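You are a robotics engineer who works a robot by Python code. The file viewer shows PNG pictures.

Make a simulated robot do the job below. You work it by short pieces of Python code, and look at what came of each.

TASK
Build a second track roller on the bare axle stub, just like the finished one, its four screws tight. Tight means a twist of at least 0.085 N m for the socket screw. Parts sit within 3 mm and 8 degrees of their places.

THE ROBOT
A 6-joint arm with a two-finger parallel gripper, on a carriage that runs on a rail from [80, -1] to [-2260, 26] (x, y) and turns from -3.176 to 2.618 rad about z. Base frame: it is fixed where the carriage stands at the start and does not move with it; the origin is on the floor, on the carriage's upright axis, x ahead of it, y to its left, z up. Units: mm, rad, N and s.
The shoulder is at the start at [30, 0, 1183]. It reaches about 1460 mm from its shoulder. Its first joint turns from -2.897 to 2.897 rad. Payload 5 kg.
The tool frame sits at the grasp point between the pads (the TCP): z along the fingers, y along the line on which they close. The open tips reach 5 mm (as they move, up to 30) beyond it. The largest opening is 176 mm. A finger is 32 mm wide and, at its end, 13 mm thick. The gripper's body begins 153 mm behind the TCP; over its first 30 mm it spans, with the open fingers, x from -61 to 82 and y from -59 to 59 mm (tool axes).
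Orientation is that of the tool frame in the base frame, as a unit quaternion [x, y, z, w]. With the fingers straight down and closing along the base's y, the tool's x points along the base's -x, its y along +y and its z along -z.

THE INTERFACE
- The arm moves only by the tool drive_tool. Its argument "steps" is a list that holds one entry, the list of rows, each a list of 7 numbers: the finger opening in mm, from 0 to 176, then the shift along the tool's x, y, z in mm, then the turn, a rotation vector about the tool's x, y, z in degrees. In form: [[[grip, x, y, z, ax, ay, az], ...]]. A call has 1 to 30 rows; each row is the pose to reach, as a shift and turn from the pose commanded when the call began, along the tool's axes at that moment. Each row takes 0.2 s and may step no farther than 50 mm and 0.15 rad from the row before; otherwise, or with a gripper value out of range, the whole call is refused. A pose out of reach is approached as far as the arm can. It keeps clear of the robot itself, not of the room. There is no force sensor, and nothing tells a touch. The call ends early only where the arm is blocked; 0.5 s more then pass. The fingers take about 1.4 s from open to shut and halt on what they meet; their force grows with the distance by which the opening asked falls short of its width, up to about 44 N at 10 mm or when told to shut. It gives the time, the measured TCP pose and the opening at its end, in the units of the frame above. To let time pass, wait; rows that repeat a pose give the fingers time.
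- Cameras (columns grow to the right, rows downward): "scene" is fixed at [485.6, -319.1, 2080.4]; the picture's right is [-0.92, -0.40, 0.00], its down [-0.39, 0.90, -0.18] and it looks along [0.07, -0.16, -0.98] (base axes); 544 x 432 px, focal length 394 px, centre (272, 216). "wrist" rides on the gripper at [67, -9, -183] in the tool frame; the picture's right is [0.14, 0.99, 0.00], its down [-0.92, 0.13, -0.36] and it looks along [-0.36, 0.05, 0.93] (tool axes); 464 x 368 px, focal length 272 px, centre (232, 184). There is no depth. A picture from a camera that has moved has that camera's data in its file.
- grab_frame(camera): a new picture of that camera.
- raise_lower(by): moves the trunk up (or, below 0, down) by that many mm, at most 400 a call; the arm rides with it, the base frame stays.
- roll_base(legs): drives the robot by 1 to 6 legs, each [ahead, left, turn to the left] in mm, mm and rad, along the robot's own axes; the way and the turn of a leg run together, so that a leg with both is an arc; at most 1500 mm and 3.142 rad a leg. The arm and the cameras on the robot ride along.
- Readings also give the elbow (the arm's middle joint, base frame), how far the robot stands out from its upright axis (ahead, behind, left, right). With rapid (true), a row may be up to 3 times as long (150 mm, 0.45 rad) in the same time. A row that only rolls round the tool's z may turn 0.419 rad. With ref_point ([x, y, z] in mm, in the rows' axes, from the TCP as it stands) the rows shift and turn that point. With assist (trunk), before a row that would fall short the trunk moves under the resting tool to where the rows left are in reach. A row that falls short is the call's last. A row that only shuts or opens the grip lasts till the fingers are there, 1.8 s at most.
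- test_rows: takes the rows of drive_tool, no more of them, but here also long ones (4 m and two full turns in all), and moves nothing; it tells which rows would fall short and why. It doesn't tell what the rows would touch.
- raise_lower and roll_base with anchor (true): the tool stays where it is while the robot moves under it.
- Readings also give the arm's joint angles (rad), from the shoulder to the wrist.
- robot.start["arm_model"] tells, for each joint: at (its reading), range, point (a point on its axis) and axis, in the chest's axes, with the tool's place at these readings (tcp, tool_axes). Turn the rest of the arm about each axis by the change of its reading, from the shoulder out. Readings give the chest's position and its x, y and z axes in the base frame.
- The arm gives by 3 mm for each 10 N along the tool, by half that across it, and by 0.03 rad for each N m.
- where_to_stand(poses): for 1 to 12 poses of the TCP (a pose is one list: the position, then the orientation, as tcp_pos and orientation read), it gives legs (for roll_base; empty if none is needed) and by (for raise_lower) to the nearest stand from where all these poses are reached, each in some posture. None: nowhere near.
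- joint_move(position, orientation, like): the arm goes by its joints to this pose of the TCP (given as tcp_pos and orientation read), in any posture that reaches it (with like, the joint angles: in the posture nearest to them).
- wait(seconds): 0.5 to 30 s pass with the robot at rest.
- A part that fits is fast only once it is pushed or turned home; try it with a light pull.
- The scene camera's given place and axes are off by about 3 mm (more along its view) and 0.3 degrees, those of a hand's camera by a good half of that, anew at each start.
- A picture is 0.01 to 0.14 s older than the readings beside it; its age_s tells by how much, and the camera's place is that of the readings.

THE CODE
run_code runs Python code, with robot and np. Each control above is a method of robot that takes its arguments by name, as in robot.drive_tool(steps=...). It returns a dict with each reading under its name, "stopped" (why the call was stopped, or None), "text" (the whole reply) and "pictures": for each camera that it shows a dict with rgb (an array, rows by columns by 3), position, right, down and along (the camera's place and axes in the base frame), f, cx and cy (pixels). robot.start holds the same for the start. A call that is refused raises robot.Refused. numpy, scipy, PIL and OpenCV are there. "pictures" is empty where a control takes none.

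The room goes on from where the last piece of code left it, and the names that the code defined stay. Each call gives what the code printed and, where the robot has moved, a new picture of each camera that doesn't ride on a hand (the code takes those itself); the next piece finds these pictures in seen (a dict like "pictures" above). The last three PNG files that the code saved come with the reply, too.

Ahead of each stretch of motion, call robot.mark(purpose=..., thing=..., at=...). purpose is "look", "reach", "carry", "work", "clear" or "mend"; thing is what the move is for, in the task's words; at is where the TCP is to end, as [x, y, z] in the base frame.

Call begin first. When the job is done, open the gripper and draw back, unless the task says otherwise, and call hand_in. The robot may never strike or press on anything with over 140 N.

Request:
begin()

```text
The code runs in /workdir/runs/start0.
t: 0.0
tcp_pos: [120.3, -655.6, 1130.8]
orientation: [-0.001, 1.0, 0.001, 0.0]
grip_width: 176.1
joint angles: [1.433, 0.403, 0.0, 1.946, 0.0, 0.791, -1.433]
elbow: [69.8, -294.5, 1764.6]
trunk travel left (down, up): [-150.0, 200.0]
robot x, y, heading: [1.7, 1.0, -0.0]
stands out: [311.0, 2492.0, 348.0, 776.0]
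chest position: [0.6, -0.2, 1183.7]
chest axes: [[1.0, 0.0, 0.0], [0.0, 1.0, 0.0], [0.0, 0.0, 1.0]]
at 0 s; pictures: scene
```

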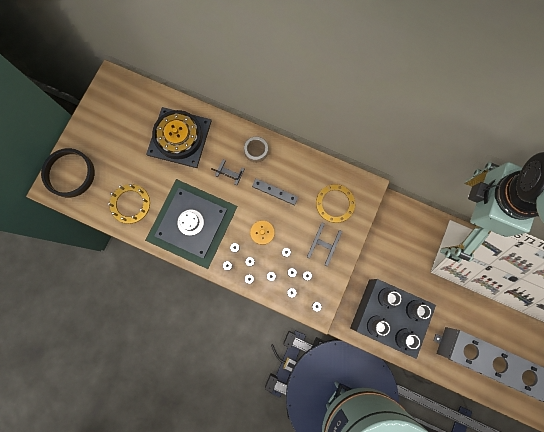

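```python
import numpy as np, cv2, json
from PIL import Image
def brief(d):
    return {k:(v if k not in('pictures',) else list(v.keys())) for k,v in d.items()}
print(brief(robot.start))
s=robot.grab_frame(camera='scene'); w=robot.grab_frame(camera='wrist')
print(brief(s))
sp=s['pictures']['scene']; wp=w['pictures']['wrist']
for p in (sp,wp): print({k:v for k,v in p.items() if k!='rgb'})
Image.fromarray(sp['rgb']).resize((1632,1296),Image.BICUBIC).save('s.png')
Image.fromarray(wp['rgb']).resize((1392,1104),Image.BICUBIC).save('w.png')
```

```text
{'stopped': None, 'text': 't: 0.0\ntcp_pos: [120.3, -655.6, 1130.8]\norientation: [-0.001, 1.0, 0.001, 0.0]\ngrip_width: 176.1\njoint angles: [1.433, 0.403, 0.0, 1.946, 0.0, 0.791, -1.433]\nelbow: [69.8, -294.5, 1764.6]\ntrunk travel left (down, up): [-150.0, 200.0]\nrobot x, y, heading: [1.7, 1.0, -0.0]\nstands out: [311.0, 2492.0, 348.0, 776.0]\nchest position: [0.6, -0.2, 1183.7]\nchest axes: [[1.0, 0.0, 0.0], [0.0, 1.0, 0.0], [0.0, 0.0, 1.0]]', 't': 0.0, 'tcp_pos': [120.3, -655.6, 1130.8], 'orientation': [-0.001, 1.0, 0.001, 0.0], 'grip_width': 176.1, 'joint angles': [1.433, 0.403, 0.0, 1.946, 0.0, 0.791, -1.433], 'elbow': [69.8, -294.5, 1764.6], 'trunk travel left (down, up)': [-150.0, 200.0], 'robot x, y, heading': [1.7, 1.0, -0.0], 'stands out': [311.0, 2492.0, 348.0, 776.0], 'chest position': [0.6, -0.2, 1183.7], 'chest axes': [[1.0, 0.0, 0.0], [0.0, 1.0, 0.0], [0.0, 0.0, 1.0]], 'pictures': ['scene', 'wrist'], 'arm_model': {'at': [1.43309, 0.40369, 0.0, 1.94639, -0.00017, 0.79151, -1.43309], 'range': [[-2.86234, 2.86234], [-1.46608, 2.05949], [0.0, 0.0], [0.03491, 2.56563], [-2.86234, 2.86234], [-2.00713, 2.00713], [-3.00197, 3.00197]], 'point': [[30.0, 0.0, -178.0], [30.0, 0.0, 0.0], [40.5, -75.8, 179.2], [70.7, -293.8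, 579.7], [89.7, -431.2, 505.9], [121.0, -656.5, 281.1], [121.0, -656.5, 211.1]], 'axis': [[0.0, 0.0, -1.0], [0.9905, 0.1373, 0.0], [0.0, 0.0, 0.0], [0.9905, 0.1373, 0.0], [0.0976, -0.7046, -0.7028], [0.9905, 0.1373, -0.0001], [-0.0001, 0.0, -1.0]], 'slides': [False, False, False, False, False, False, False], 'tcp': [121.0, -656.5, -51.9], 'tool_axes': [[-1.0, -0.0001, 0.0001], [-0.0001, 1.0, 0.0], [-0.0001, 0.0, -1.0]]}}
{'stopped': None, 'text': 'taken', 'taken': '', 'pictures': ['scene']}
{'position': array([ 485.6, -319.1, 2080.4]), 'right': array([-0.9175, -0.3978,  0.    ]), 'down': array([-0.3913,  0.9026, -0.1796]), 'along': array([ 0.0714, -0.1648, -0.9837]), 'f': 393.6, 'cx': 272.0, 'cy': 216.0, 'age_s': 0.12}
{'position': array([  52.9, -665.6, 1316.3]), 'right': array([-1.388e-01,  9.903e-01,  6.000e-04]), 'down': array([0.9233, 0.1291, 0.3618]), 'along': array([ 0.3582,  0.0508, -0.9322]), 'f': 272.2, 'cx': 232.0, 'cy': 184.0, 'age_s': 0.116}
at 0 s; pictures: s.png, w.png
```

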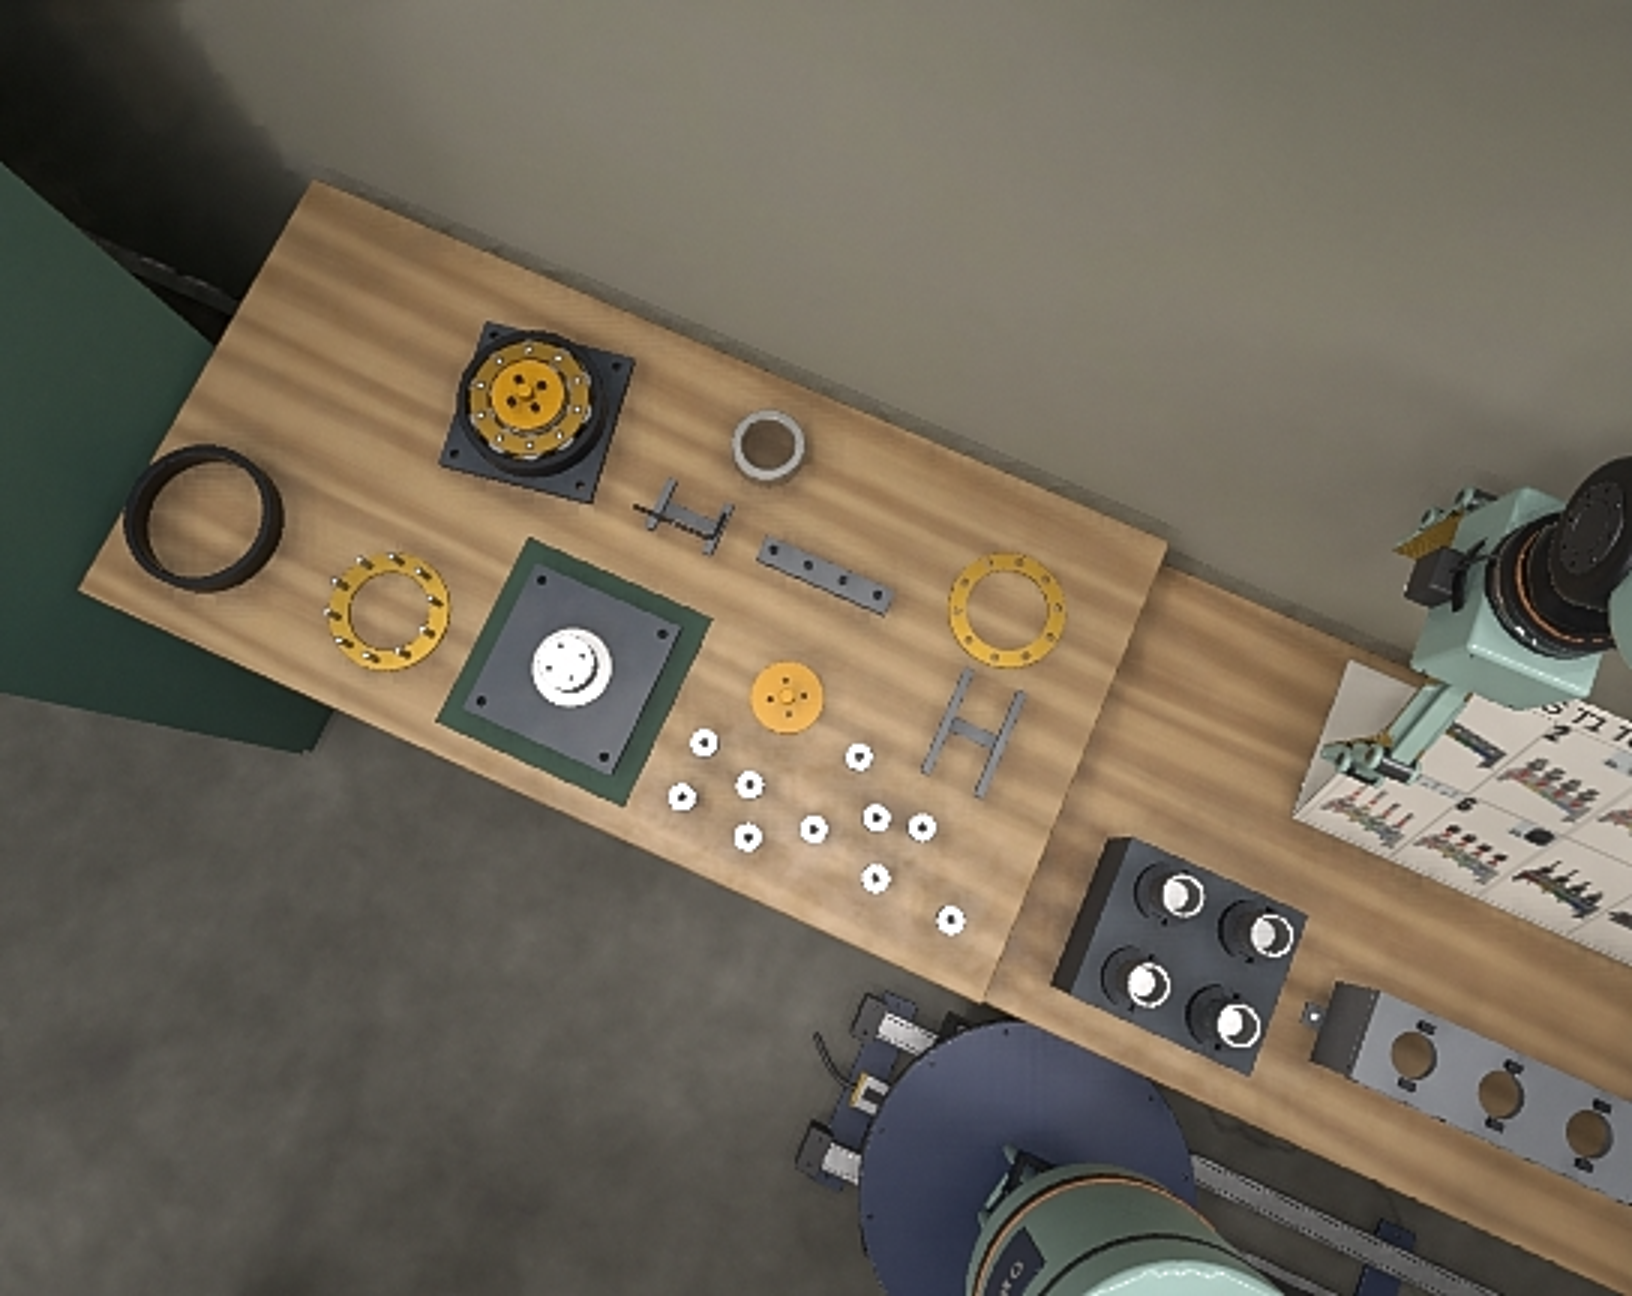

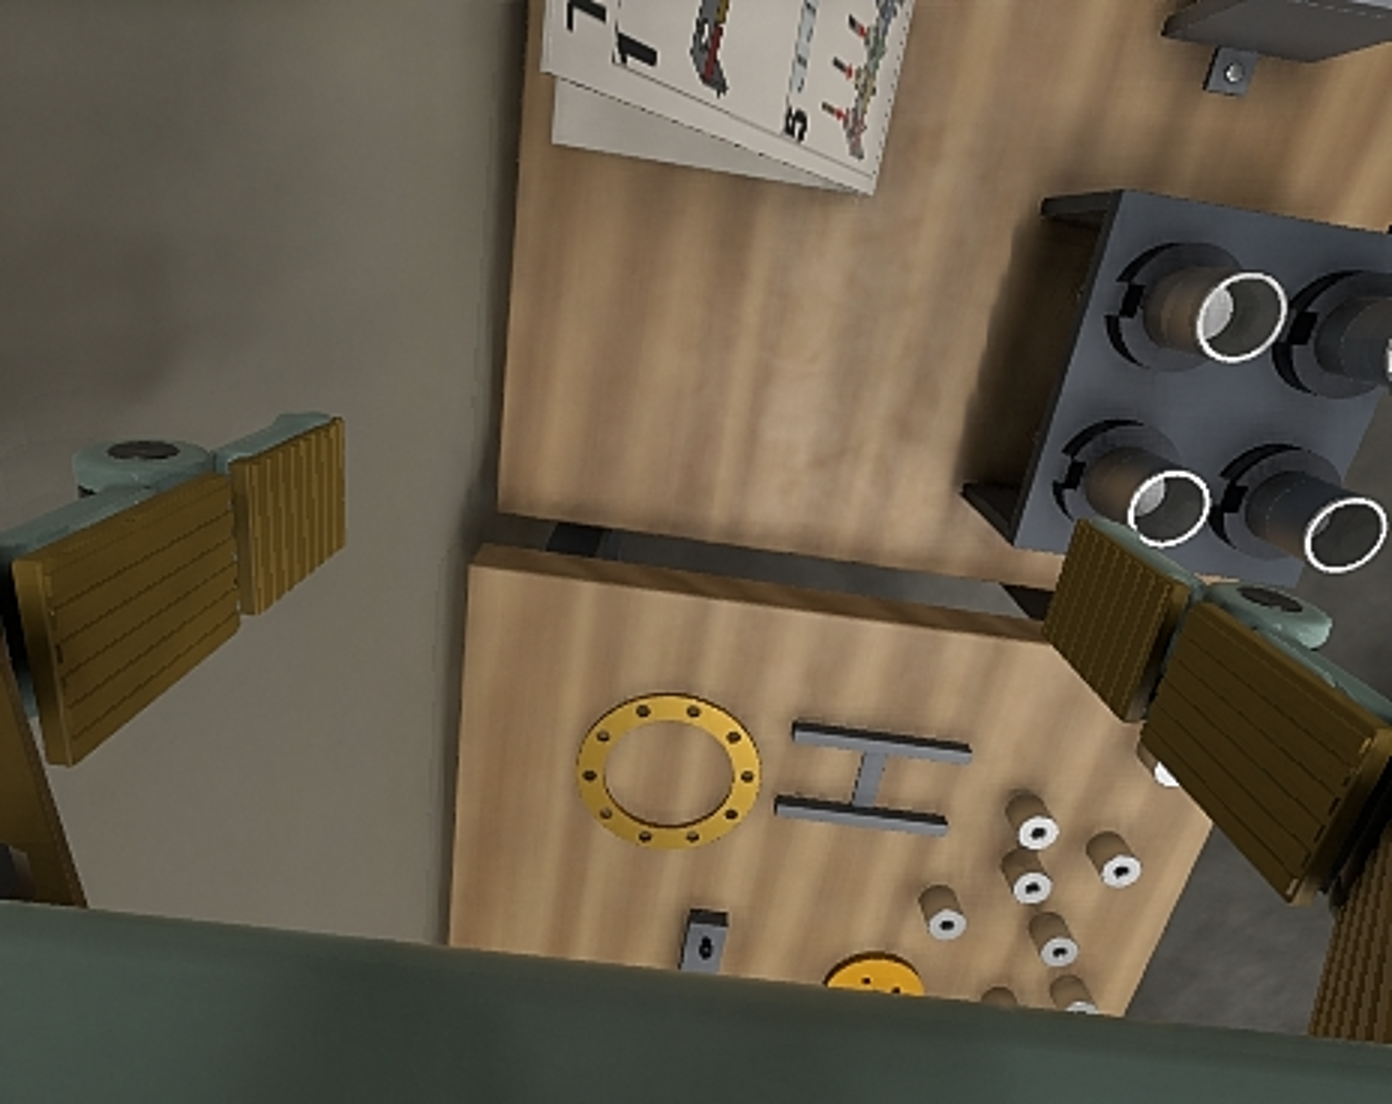

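```python
def crop(p,x0,y0,x1,y1,k,name):
    im=Image.fromarray(p['rgb'] if isinstance(p,dict) else p).crop((x0,y0,x1,y1)).resize(((x1-x0)*k,(y1-y0)*k),Image.LANCZOS); im.save(name); return im
def ray(p,u,v):
    d=np.array(p['along'])+np.array(p['right'])*(u-p['cx'])/p['f']+np.array(p['down'])*(v-p['cy'])/p['f']
    return np.array(p['position'],float),d/np.linalg.norm(d)
def onz(p,u,v,z):
    o,d=ray(p,u,v); return o+d*(z-o[2])/d[2]
def proj(p,X):
    X=np.array(X,float)-np.array(p['position']); z=X@np.array(p['along'])
    return np.stack([p['cx']+p['f']*(X@np.array(p['right']))/z,p['cy']+p['f']*(X@np.array(p['down']))/z],-1)
def tri(obs):
    A=np.zeros((3,3));b=np.zeros(3)
    for p,u,v in obs:
        o,d=ray(p,u,v);M=np.eye(3)-np.outer(d,d);A+=M;b+=M@o
    X=np.linalg.solve(A,b)
    return X,[np.round(proj(p,X)-[u,v],2) for p,u,v in obs]
print(tri([(sp,1007/3,610/3),(wp,669/3,772/3)]))
print(tri([(sp,859/3,757/3),(wp,947/3,924/3)]))
print(tri([(sp,922/3,827/3),(wp,1039/3,832/3)]))
print(tri([(sp,1167/3,541/3),(wp,470/3,565/3)]))
crop(sp,135,95,255,200,10,'a.png');crop(sp,30,135,240,275,7,'b.png');crop(sp,205,130,365,320,7,'c.png')
```

```text
(array([ 402.18777857, -640.48936091,  843.42045572]), [array([-0.02,  1.68]), array([-2.47,  0.88])])
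(array([ 484.44159652, -429.97226005,  870.61361092]), [array([0.38, 1.99]), array([-2.67,  1.16])])
(array([ 396.94939816, -389.73866943,  871.49402965]), [array([0.73, 2.3 ]), array([-3.28,  1.53])])
(array([ 270.4619521 , -786.19768149,  829.62322455]), [array([-0.26,  1.31]), array([-2.32,  0.45])])
at 0 s; pictures: a.png, b.png, c.png
```

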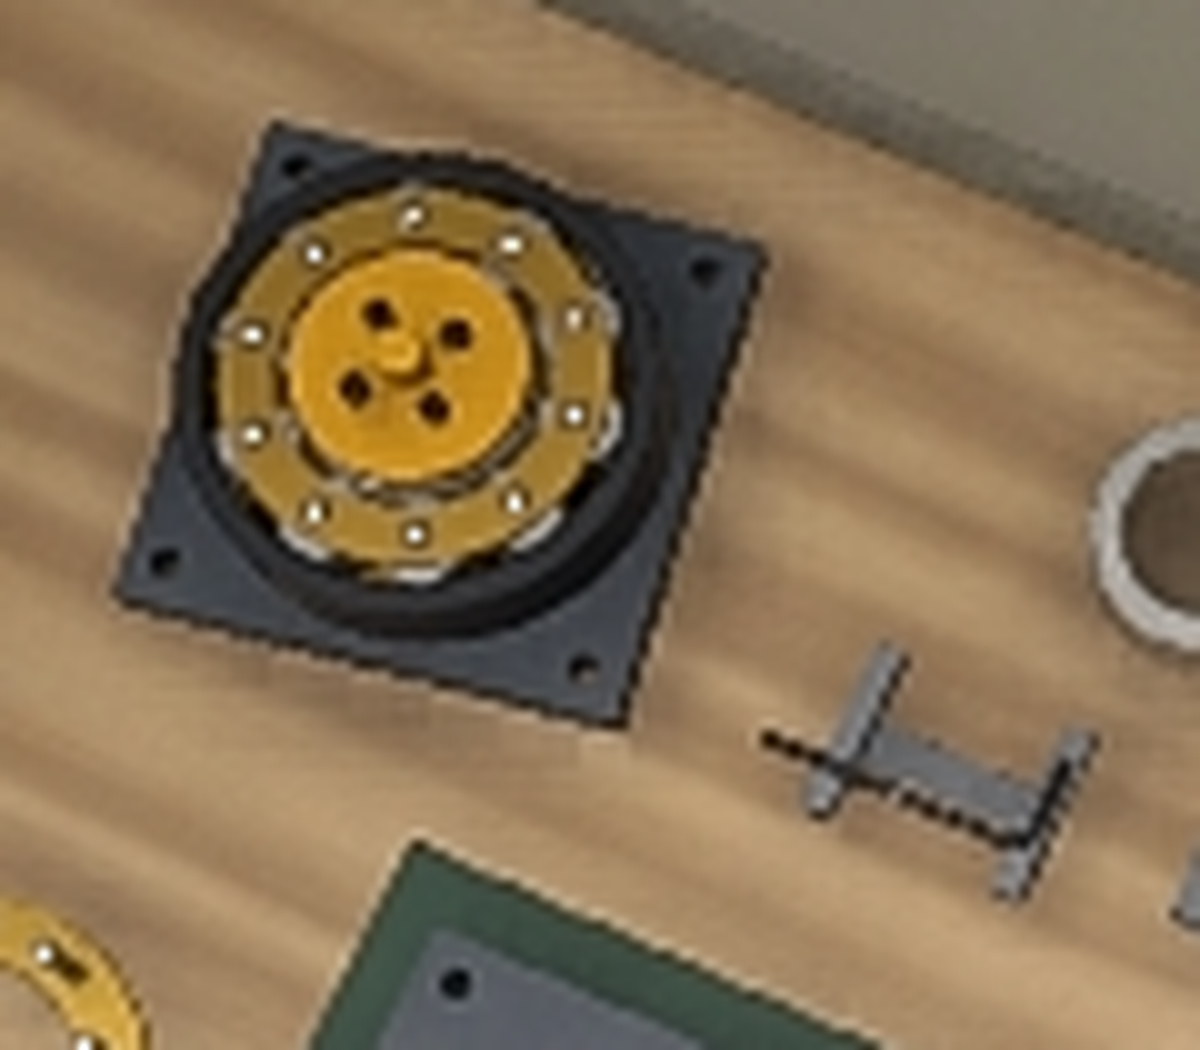

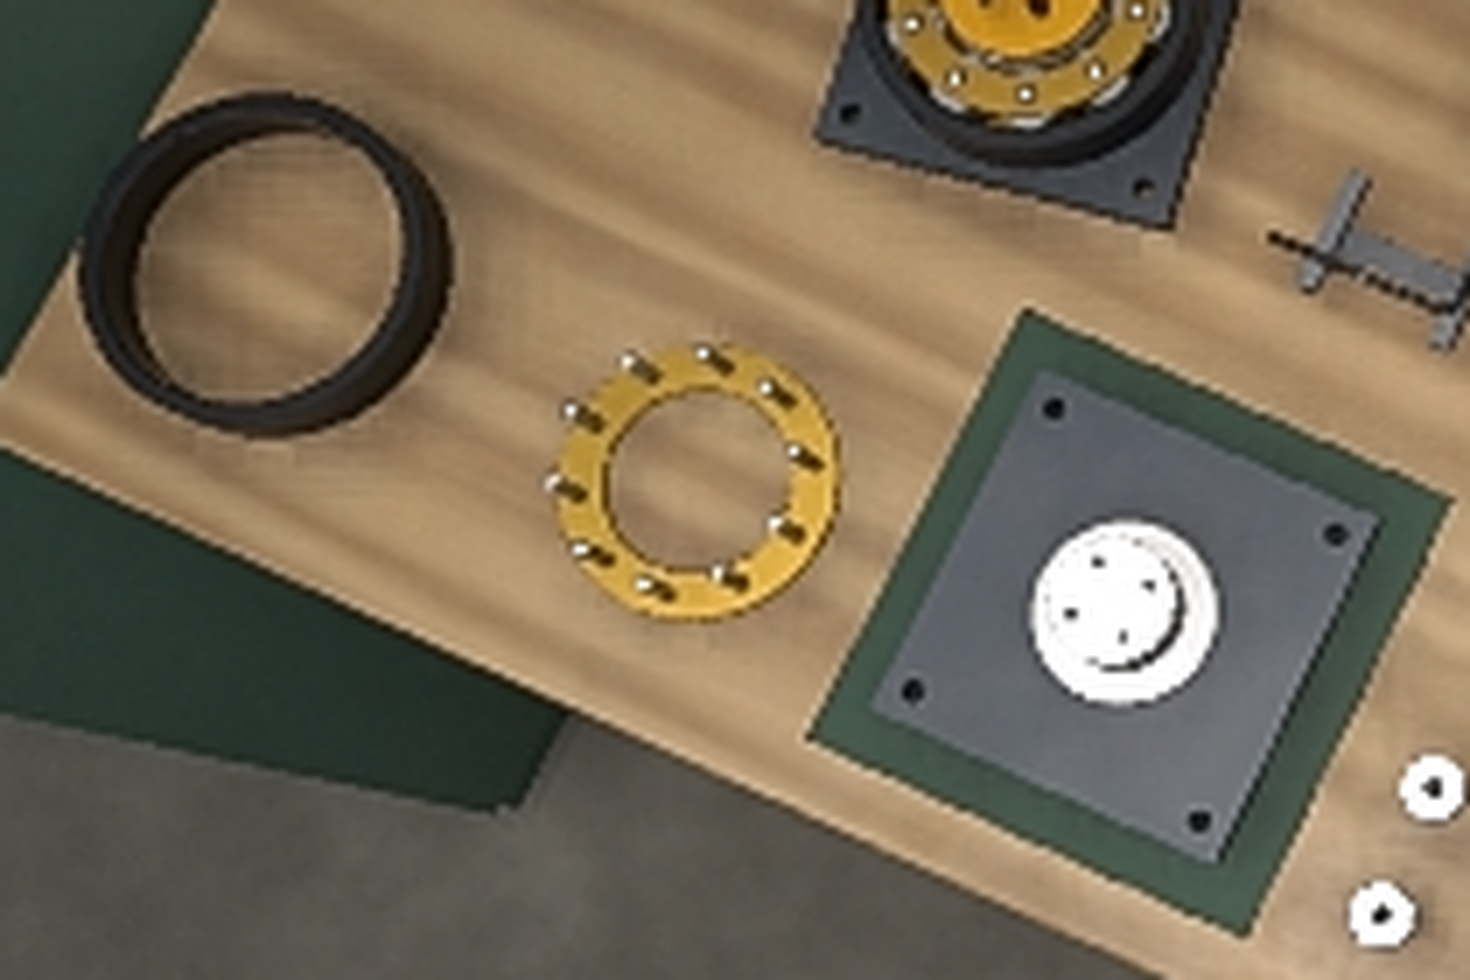

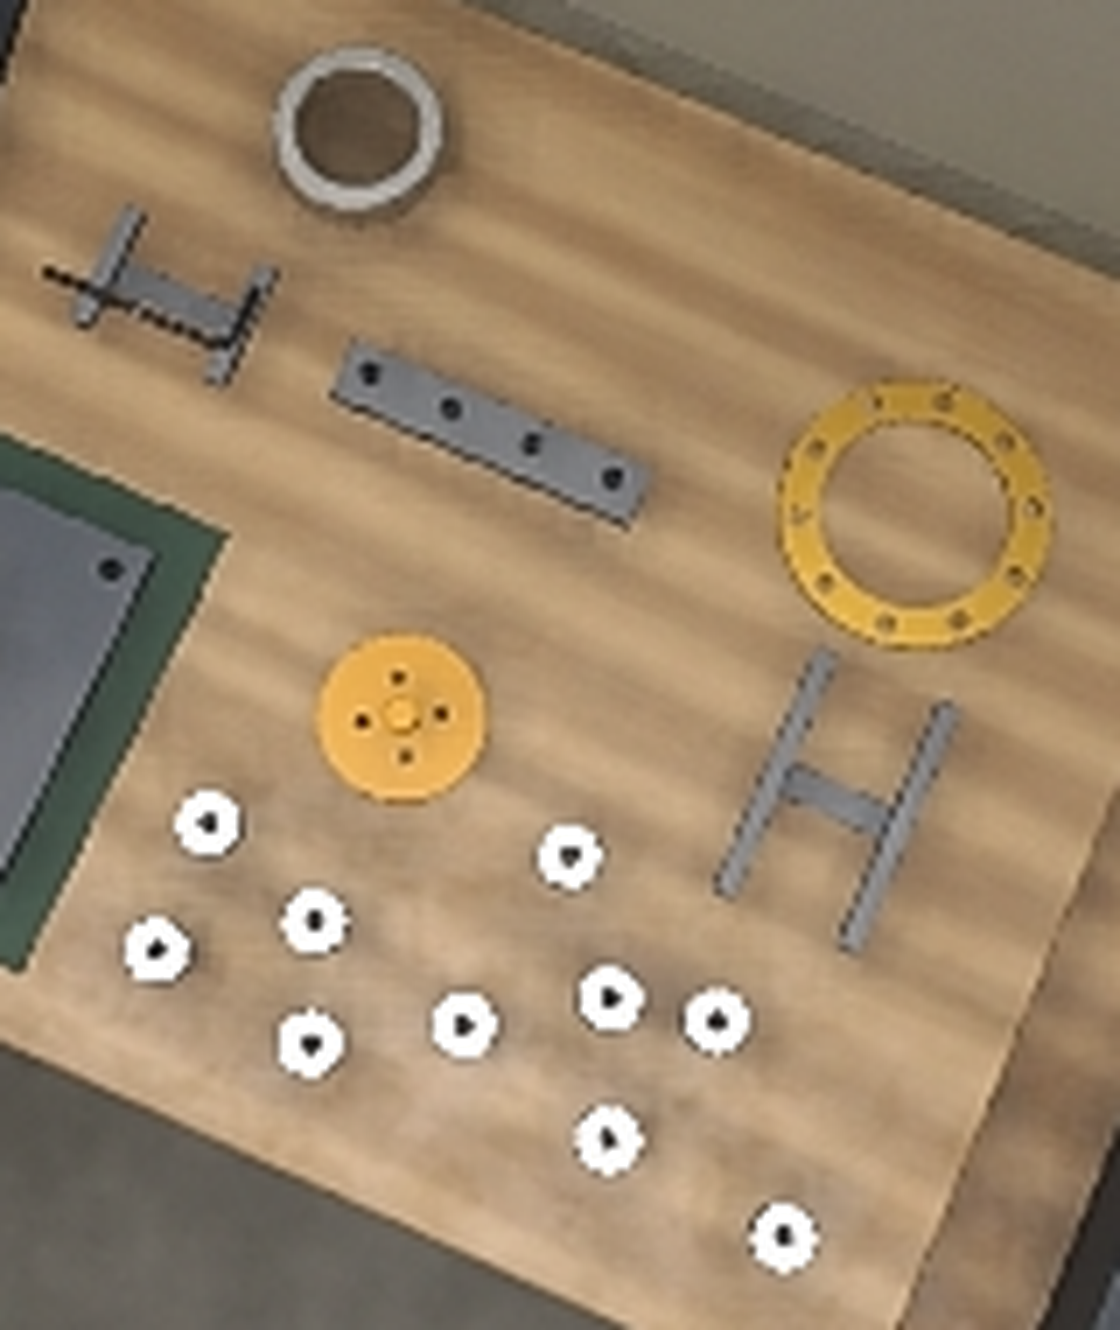

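```python
from scipy.spatial.transform import Rotation as Rot
def ortho(p,z,x0,x1,y0,y1,k,name=None,grid=50):
    # top view: image right = -x, image down = +y
    xs=np.arange(x1,x0,-1/k); ys=np.arange(y0,y1,1/k)
    X,Y=np.meshgrid(xs,ys); P=np.stack([X,Y,np.full_like(X,z)],-1)
    uv=proj(p,P).astype(np.float32)-0.5
    im=cv2.remap(p['rgb'],uv[...,0],uv[...,1],cv2.INTER_CUBIC)
    if name:
        o=im.copy()
        if grid:
            for x in np.arange(np.ceil(x0/grid)*grid,x1,grid):
                c=int((x1-x)*k); cv2.line(o,(c,0),(c,12),(255,0,0),1); cv2.putText(o,str(int(x)),(c-15,26),0,0.4,(255,0,0),1)
            for y in np.arange(np.ceil(y0/grid)*grid,y1,grid):
                r=int((y-y0)*k); cv2.line(o,(0,r),(12,r),(255,0,0),1); cv2.putText(o,str(int(y)),(14,r+4),0,0.4,(255,0,0),1)
        Image.fromarray(o).save(name)
    return im
ortho(sp,835,230,1350,-850,-250,1.4,'a.png')
for n,u,v,z in [('tyre',30+262/7,135+260/7,880),('cage',30+697/7,135+481/7,840),('stub',30+1110/7,135+599/7,890),('shoulder',30+1125/7,135+612/7,855),('race',205+358/7,130+129/7,875),('cap',205+402/7,130+716/7,843),('ring',205+915/7,130+513/7,840),('fin',135+41.3,95+37.4,895),('keytip',135+76,95+73.8,855),('keybend',135+102,95+84,855),('keyshort',135+106.5,95+76.5,855)]:
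    if n=='keytip':u,v=135+76,95+73.8
    print(n,onz(sp,u,v,z).round(1))
for u,v in [(370,373),(451,408),(531,443),(612,478)]: print(onz(sp,205+u/7,130+v/7,860).round(1))
for u,v in [(208,822),(156,949),(314,920),(310,1044),(464,1024),(569,856),(610,998),(717,1020),(608,1139),(783,1236)]: print(onz(sp,205+u/7,130+v/7,868).round(1))
print(robot.where_to_stand(poses=[[1230,-450,860,0,1,0,0]]))
```

```text
tyre [1222.8 -392.1  880. ]
cage [1012.7 -381.3  840. ]
stub [ 801.2 -403.6  890. ]
shoulder [ 801.7 -403.4  855. ]
race [ 707.7 -703.3  875. ]
cap [ 582.4 -466.1  843. ]
ring [ 403.8 -646.8  840. ]
fin [ 959.  -644.8  895. ]
keytip [ 817.4 -588.3  855. ]
keybend [ 726.1 -590.7  855. ]
keyshort [ 723.1 -619.3  855. ]
[ 658.  -603.2  860. ]
[ 617.5 -602.8  860. ]
[ 577.6 -602.3  860. ]
[ 537.4 -601.9  860. ]
[ 640. -386.  868.]
[ 637.8 -326.2  868. ]
[ 579.6 -365.3  868. ]
[ 559.3 -315.6  868. ]
[ 501.3 -350.1  868. ]
[ 488.1 -435.5  868. ]
[ 447.4 -385.7  868. ]
[ 401.  -395.5  868. ]
[ 424.7 -329.7  868. ]
[ 339.9 -322.   868. ]
{'stopped': None, 'text': 'legs: None\nby: None', 'legs': None, 'by': None, 'pictures': {}}
at 0 s; pictures: scene, a.png
```

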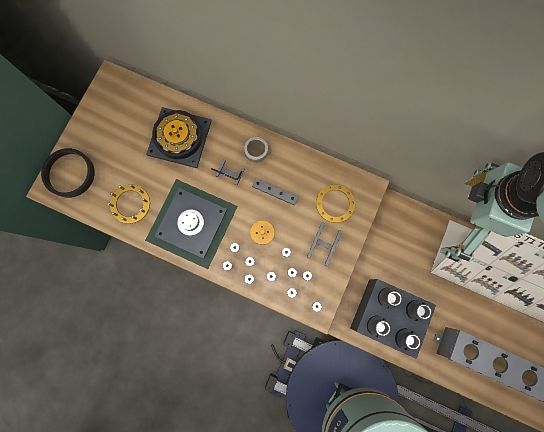

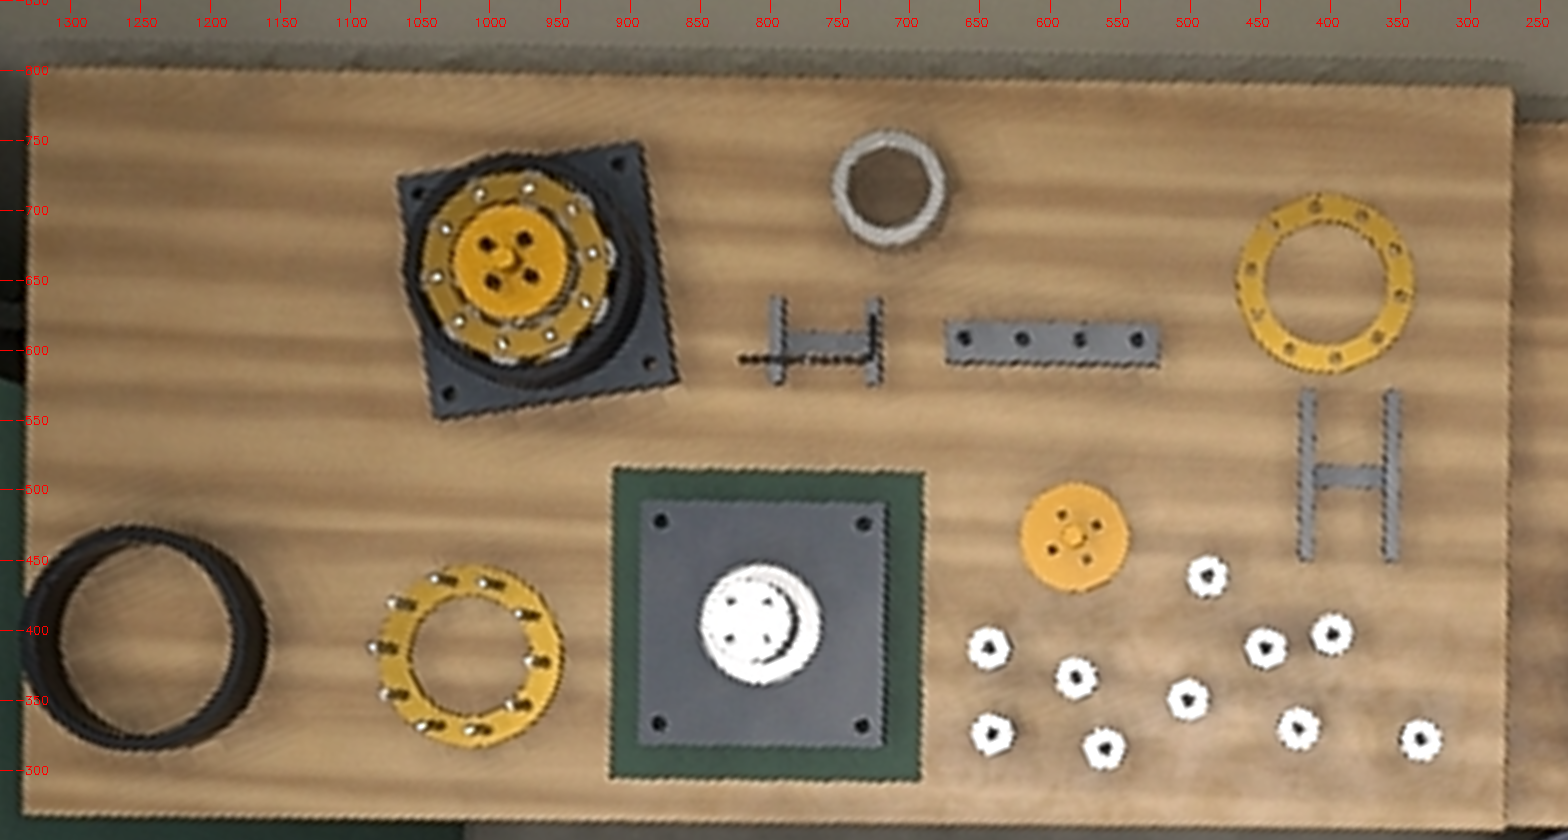

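```python
import pickle
AM=robot.start['arm_model']
def fk(q):
    T=np.eye(4)
    for i in range(7):
        ax=np.array(AM['axis'][i],float)
        if np.linalg.norm(ax)<0.5: continue
        ax/=np.linalg.norm(ax); R=Rot.from_rotvec(ax*(q[i]-AM['at'][i])).as_matrix(); p=np.array(AM['point'][i])
        M=np.eye(4);M[:3,:3]=R;M[:3,3]=p-R@p;T=T@M
    E=np.eye(4);E[:3,:3]=np.array(AM['tool_axes']).T;E[:3,3]=AM['tcp'];T=T@E
    T[2,3]+=1183
    return T
def ori(psi,tilt=0,roll=0):
    # psi: azimuth of tool x (camera side); tilt>0 leans the hand's body to the camera side (about tool y)
    a=np.radians(psi);x=np.array([np.cos(a),np.sin(a),0]);z=np.array([0,0,-1.]);y=np.cross(z,x)
    return np.stack([x,y,z],1)@Rot.from_euler('y',-tilt,degrees=True).as_matrix()@Rot.from_euler('x',roll,degrees=True).as_matrix()
class S: pass
S.p=np.array([121.0,-656.5,1131.1]);S.R=ori(180);S.g=176.;S.last=robot.start
LOG=[];PICS={}
def rows_from(poses):
    out=[]
    for p,R,g in poses:
        d=S.R.T@(np.array(p)-S.p); rv=Rot.from_matrix(S.R.T@R).as_rotvec(degrees=True)
        out.append([float(np.clip(g,0,176))]+[float(x) for x in d]+[float(x) for x in rv])
    return out
def report(r):
    Rm=Rot.from_quat(r['orientation']).as_matrix()
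    e=Rot.from_matrix(Rm@S.R.T).as_rotvec(degrees=True)
    T=fk(r['joint angles'])
    print('t',r['t'],'cmd',S.p.round(1),'meas-cmd',(np.array(r['tcp_pos'])-S.p).round(1),'fk-cmd',(T[:3,3]-S.p).round(1),'rot',e.round(2),'grip',r['grip_width'],'q',r['joint angles'],'trunk',r['trunk travel left (down, up)'],'STOP '+str(r['stopped']) if r['stopped'] else '')
def run(poses,quiet=False,**kw):
    r=None
    for i in range(0,len(poses),30):
        ch=poses[i:i+30]
        r=robot.drive_tool(steps=[rows_from(ch)],**kw)
        S.p=np.array(ch[-1][0],float);S.R=ch[-1][1].copy();S.g=ch[-1][2];S.last=r
        LOG.append((S.p.copy(),S.R.copy(),S.g,{k:v for k,v in r.items() if k!='pictures'}))
        if r['stopped']:
            print(r['text']);report(r);raise RuntimeError('stopped: '+str(r['stopped']))
    if not quiet: report(r)
    return r
def path(wps,v=45,w=0.135,blend=25,vend=None,start=None):
    # wps: (p,R,g[,v]); rounded corners, eased ends
    p0,R0,g0=start if start else (S.p,S.R,S.g)
    P=[np.array(p0,float)];Rs=[R0];G=[g0];ts=[0]
    for wp in wps:
        p,R,g=wp[:3]; vv=wp[3] if len(wp)>3 else v
        p=np.array(p,float) if p is not None else P[-1]; R=Rs[-1] if R is None else R; g=G[-1] if g is None else g
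        T=max(np.linalg.norm(p-P[-1])/vv,Rot.from_matrix(Rs[-1].T@R).magnitude()/w,abs(g-G[-1])/28,1e-3)
        P.append(p);Rs.append(R);G.append(g);ts.append(ts[-1]+T)
    from scipy.spatial.transform import Slerp
    sl=Slerp(ts,Rot.from_matrix(np.array(Rs)));P=np.array(P)
    h=0.8 if blend else 0.01   # box filter half width in rows
    n=int(np.ceil(ts[-1]+2*h-0.3));out=[]
    for k in range(1,n+1):
        tc=-h+(ts[-1]+2*h)*k/n
        tt=np.clip(tc+np.linspace(-h,h,9),0,ts[-1])
        p=np.array([np.interp(tt,ts,P[:,j]).mean() for j in range(3)])
        out.append((p,sl(tt).mean().as_matrix(),float(np.interp(tt,ts,G).mean())))
    out[-1]=(P[-1],Rs[-1],G[-1])
    return out
def go(*wps,**kw): return run(path(list(wps),**kw))
def snap(name,k=3,save=True):
    p=robot.grab_frame(camera='wrist')['pictures']['wrist'];p=dict(p)
    p['cmd']=(S.p.copy(),S.R.copy(),S.g);p['read']={k_:v for k_,v in S.last.items() if k_!='pictures'}
    PICS[name]=p
    if save: Image.fromarray(p['rgb']).resize((464*k,368*k),Image.BICUBIC).save(name+'.png')
    return p
def mark(purpose,thing,at): robot.mark(purpose=purpose,thing=thing,at=[float(x) for x in at])
PICS['w0']=dict(wp,cmd=(S.p.copy(),S.R.copy(),176),read={k:v for k,v in robot.start.items() if k!='pictures'})
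sp0=sp
print(fk(AM['at']))
for tilt in (25,30,35):
    print(tilt,robot.test_rows(steps=[rows_from([([800,-400,1050],ori(162,tilt),176),([1223,-392,950],ori(162,tilt),176),([1223,-392,860],ori(162,tilt),176)])])['text'])
```

```text
[[-1.0000e+00 -1.0000e-04 -1.0000e-04  1.2100e+02]
 [-1.0000e-04  1.0000e+00  0.0000e+00 -6.5650e+02]
 [ 1.0000e-04  0.0000e+00 -1.0000e+00  1.1311e+03]
 [ 0.0000e+00  0.0000e+00  0.0000e+00  1.0000e+00]]
25 every row is in reach
30 every row is in reach
35 every row is in reach
at 0 s; pictures: scene
```

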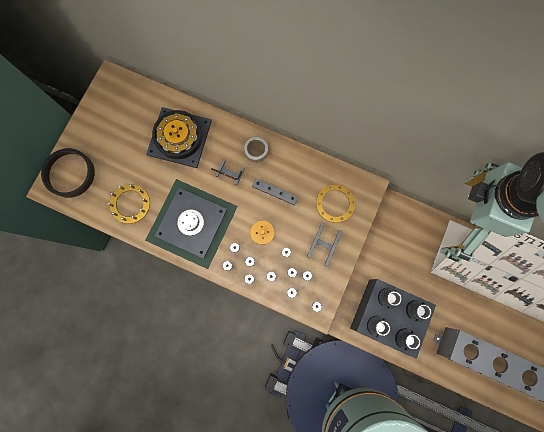

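```python
mark('reach','inner race of the track roller',[707,-703,865])
r=go(([600,-590,985],ori(175),150))
p=snap('w1');print({k:v for k,v in p.items() if k not in('rgb','cmd','read')})
```

```text
t 3.5 cmd [ 600. -590.  985.] meas-cmd [-1.3  0.7 -1.5] fk-cmd [-0.4  1.8 -1.2] rot [-0.23 -0.1   0.07] grip 150.3 q [0.801, 0.735, 0.0, 1.669, -0.002, 0.737, -0.716] trunk [-150.0, 200.0] 
{'position': array([ 532.5, -592.3, 1168.3]), 'right': array([-0.0557,  0.9985, -0.0037]), 'down': array([0.93  , 0.0532, 0.3637]), 'along': array([ 0.3633,  0.0168, -0.9315]), 'f': 272.2, 'cx': 232.0, 'cy': 184.0, 'age_s': 0.116}
at 4 s; pictures: scene, w1.png
```

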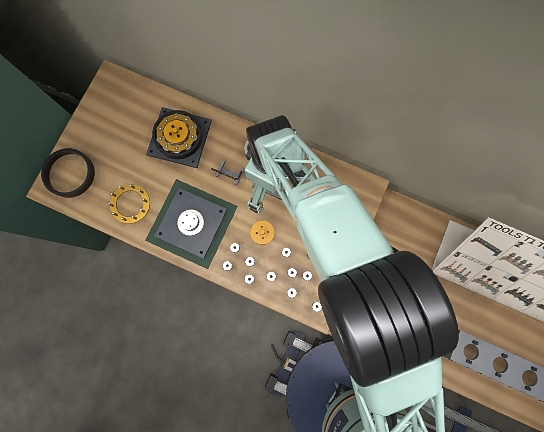

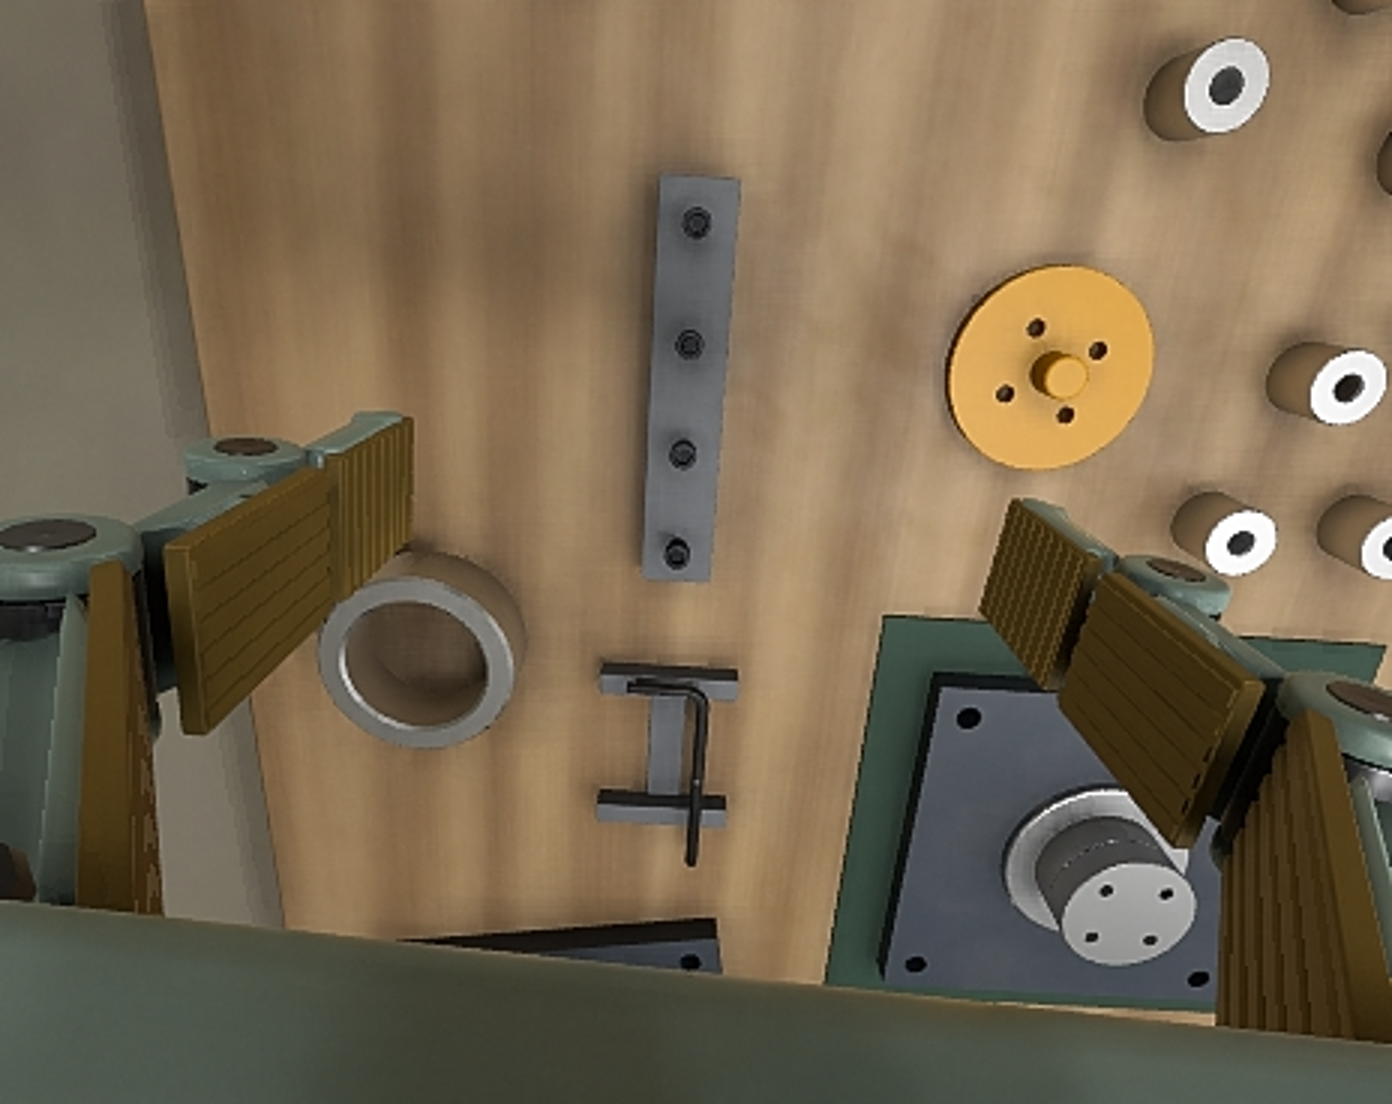

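```python
mark('look','finished track roller',[790,-650,965])
r=go(([790,-650,965],ori(175,16),130))
p=snap('w2')
crop(p,130,150,330,320,7,'a.png')
```

```text
t 5.6 cmd [ 790. -650.  965.] meas-cmd [ 0.8  0.7 -0.3] fk-cmd [ 0.8  0.9 -0.5] rot [0.02 0.24 0.03] grip 130.4 q [0.763, 0.901, 0.0, 1.363, 0.274, 0.679, -0.873] trunk [-150.0, 200.0]
at 6 s; pictures: scene, w2.png, a.png
```

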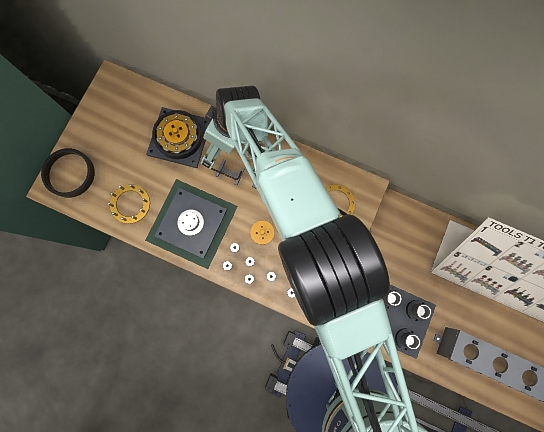

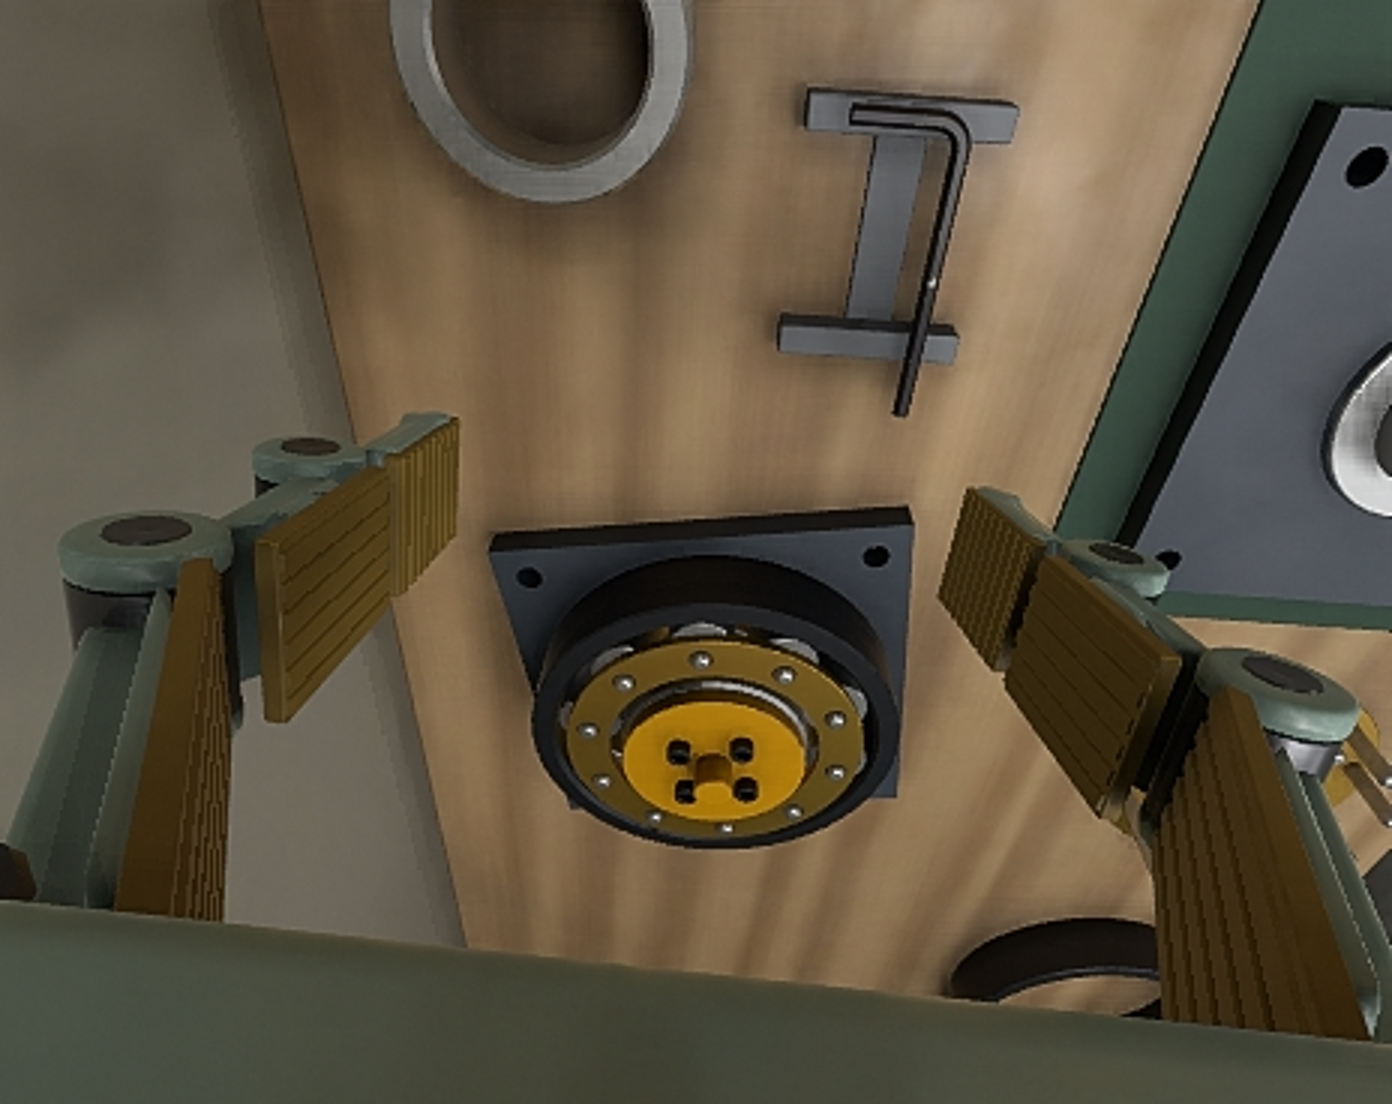

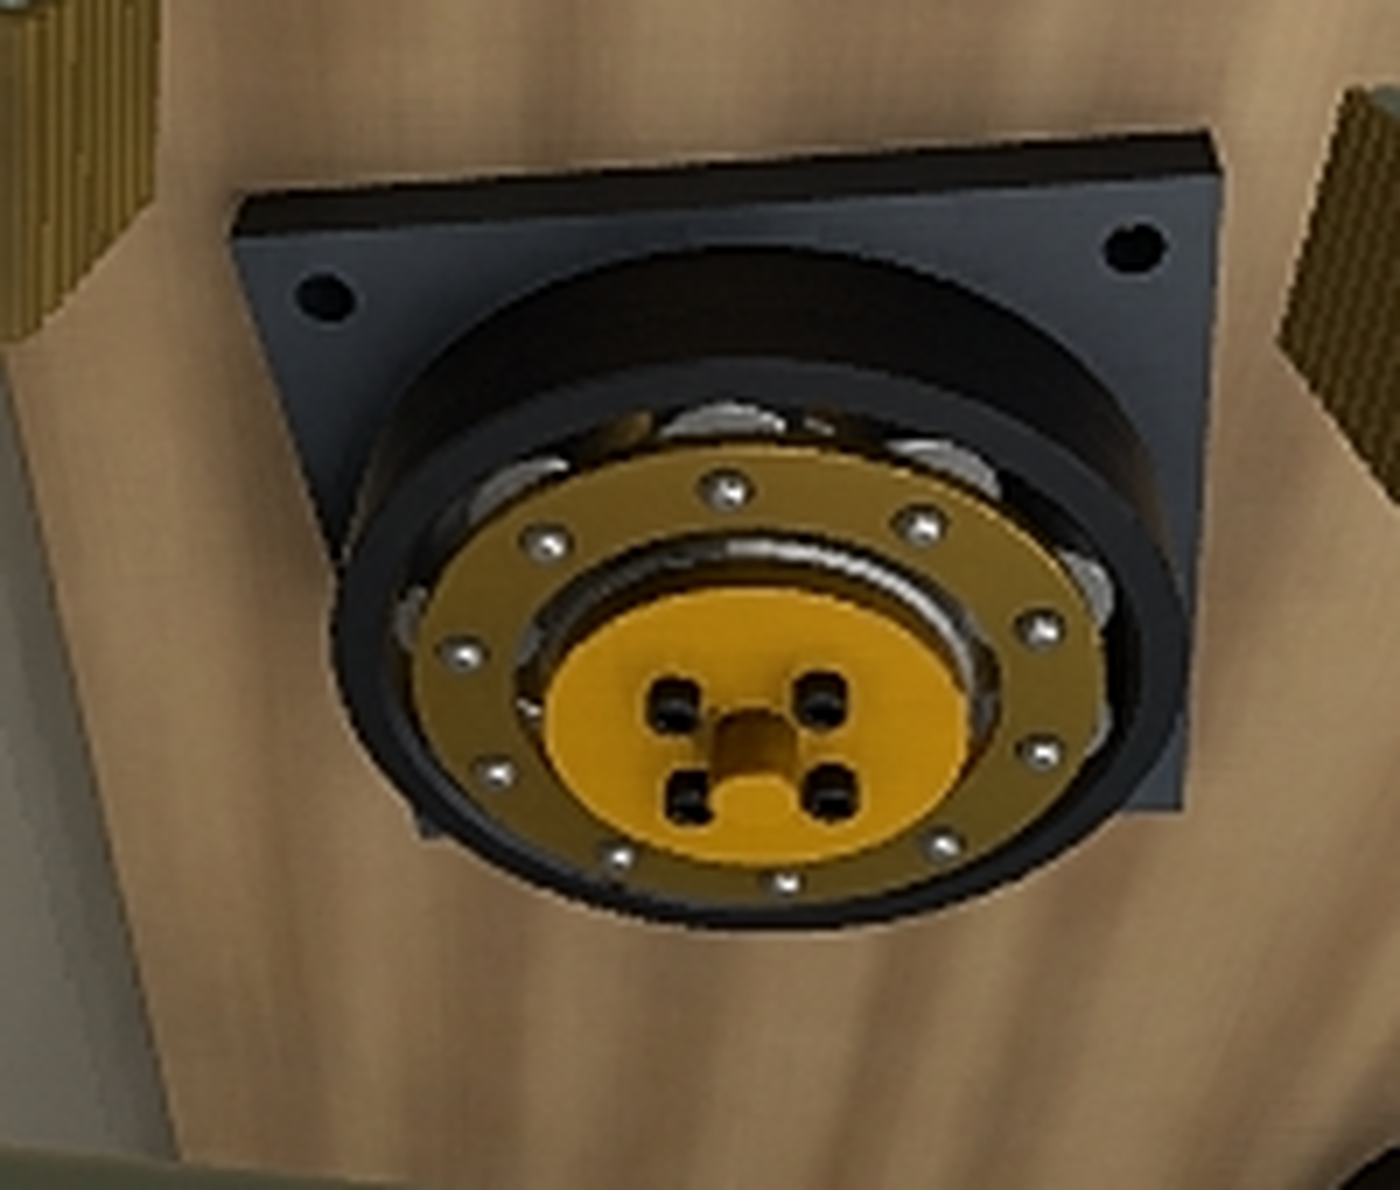

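```python
mark('reach','inner race of the track roller',[707,-703,865])
r=go(([707,-700,925],ori(95),104))
p=snap('w3')
```

```text
t 8.5 cmd [ 707. -700.  925.] meas-cmd [-1.1  0.1 -0.6] fk-cmd [-0.1 -0.4 -0.1] rot [ 0.01 -0.16  0.11] grip 104.0 q [0.803, 0.991, 0.0, 1.216, 0.002, 0.932, 0.682] trunk [-150.0, 200.0]
at 8 s; pictures: scene, w3.png
```

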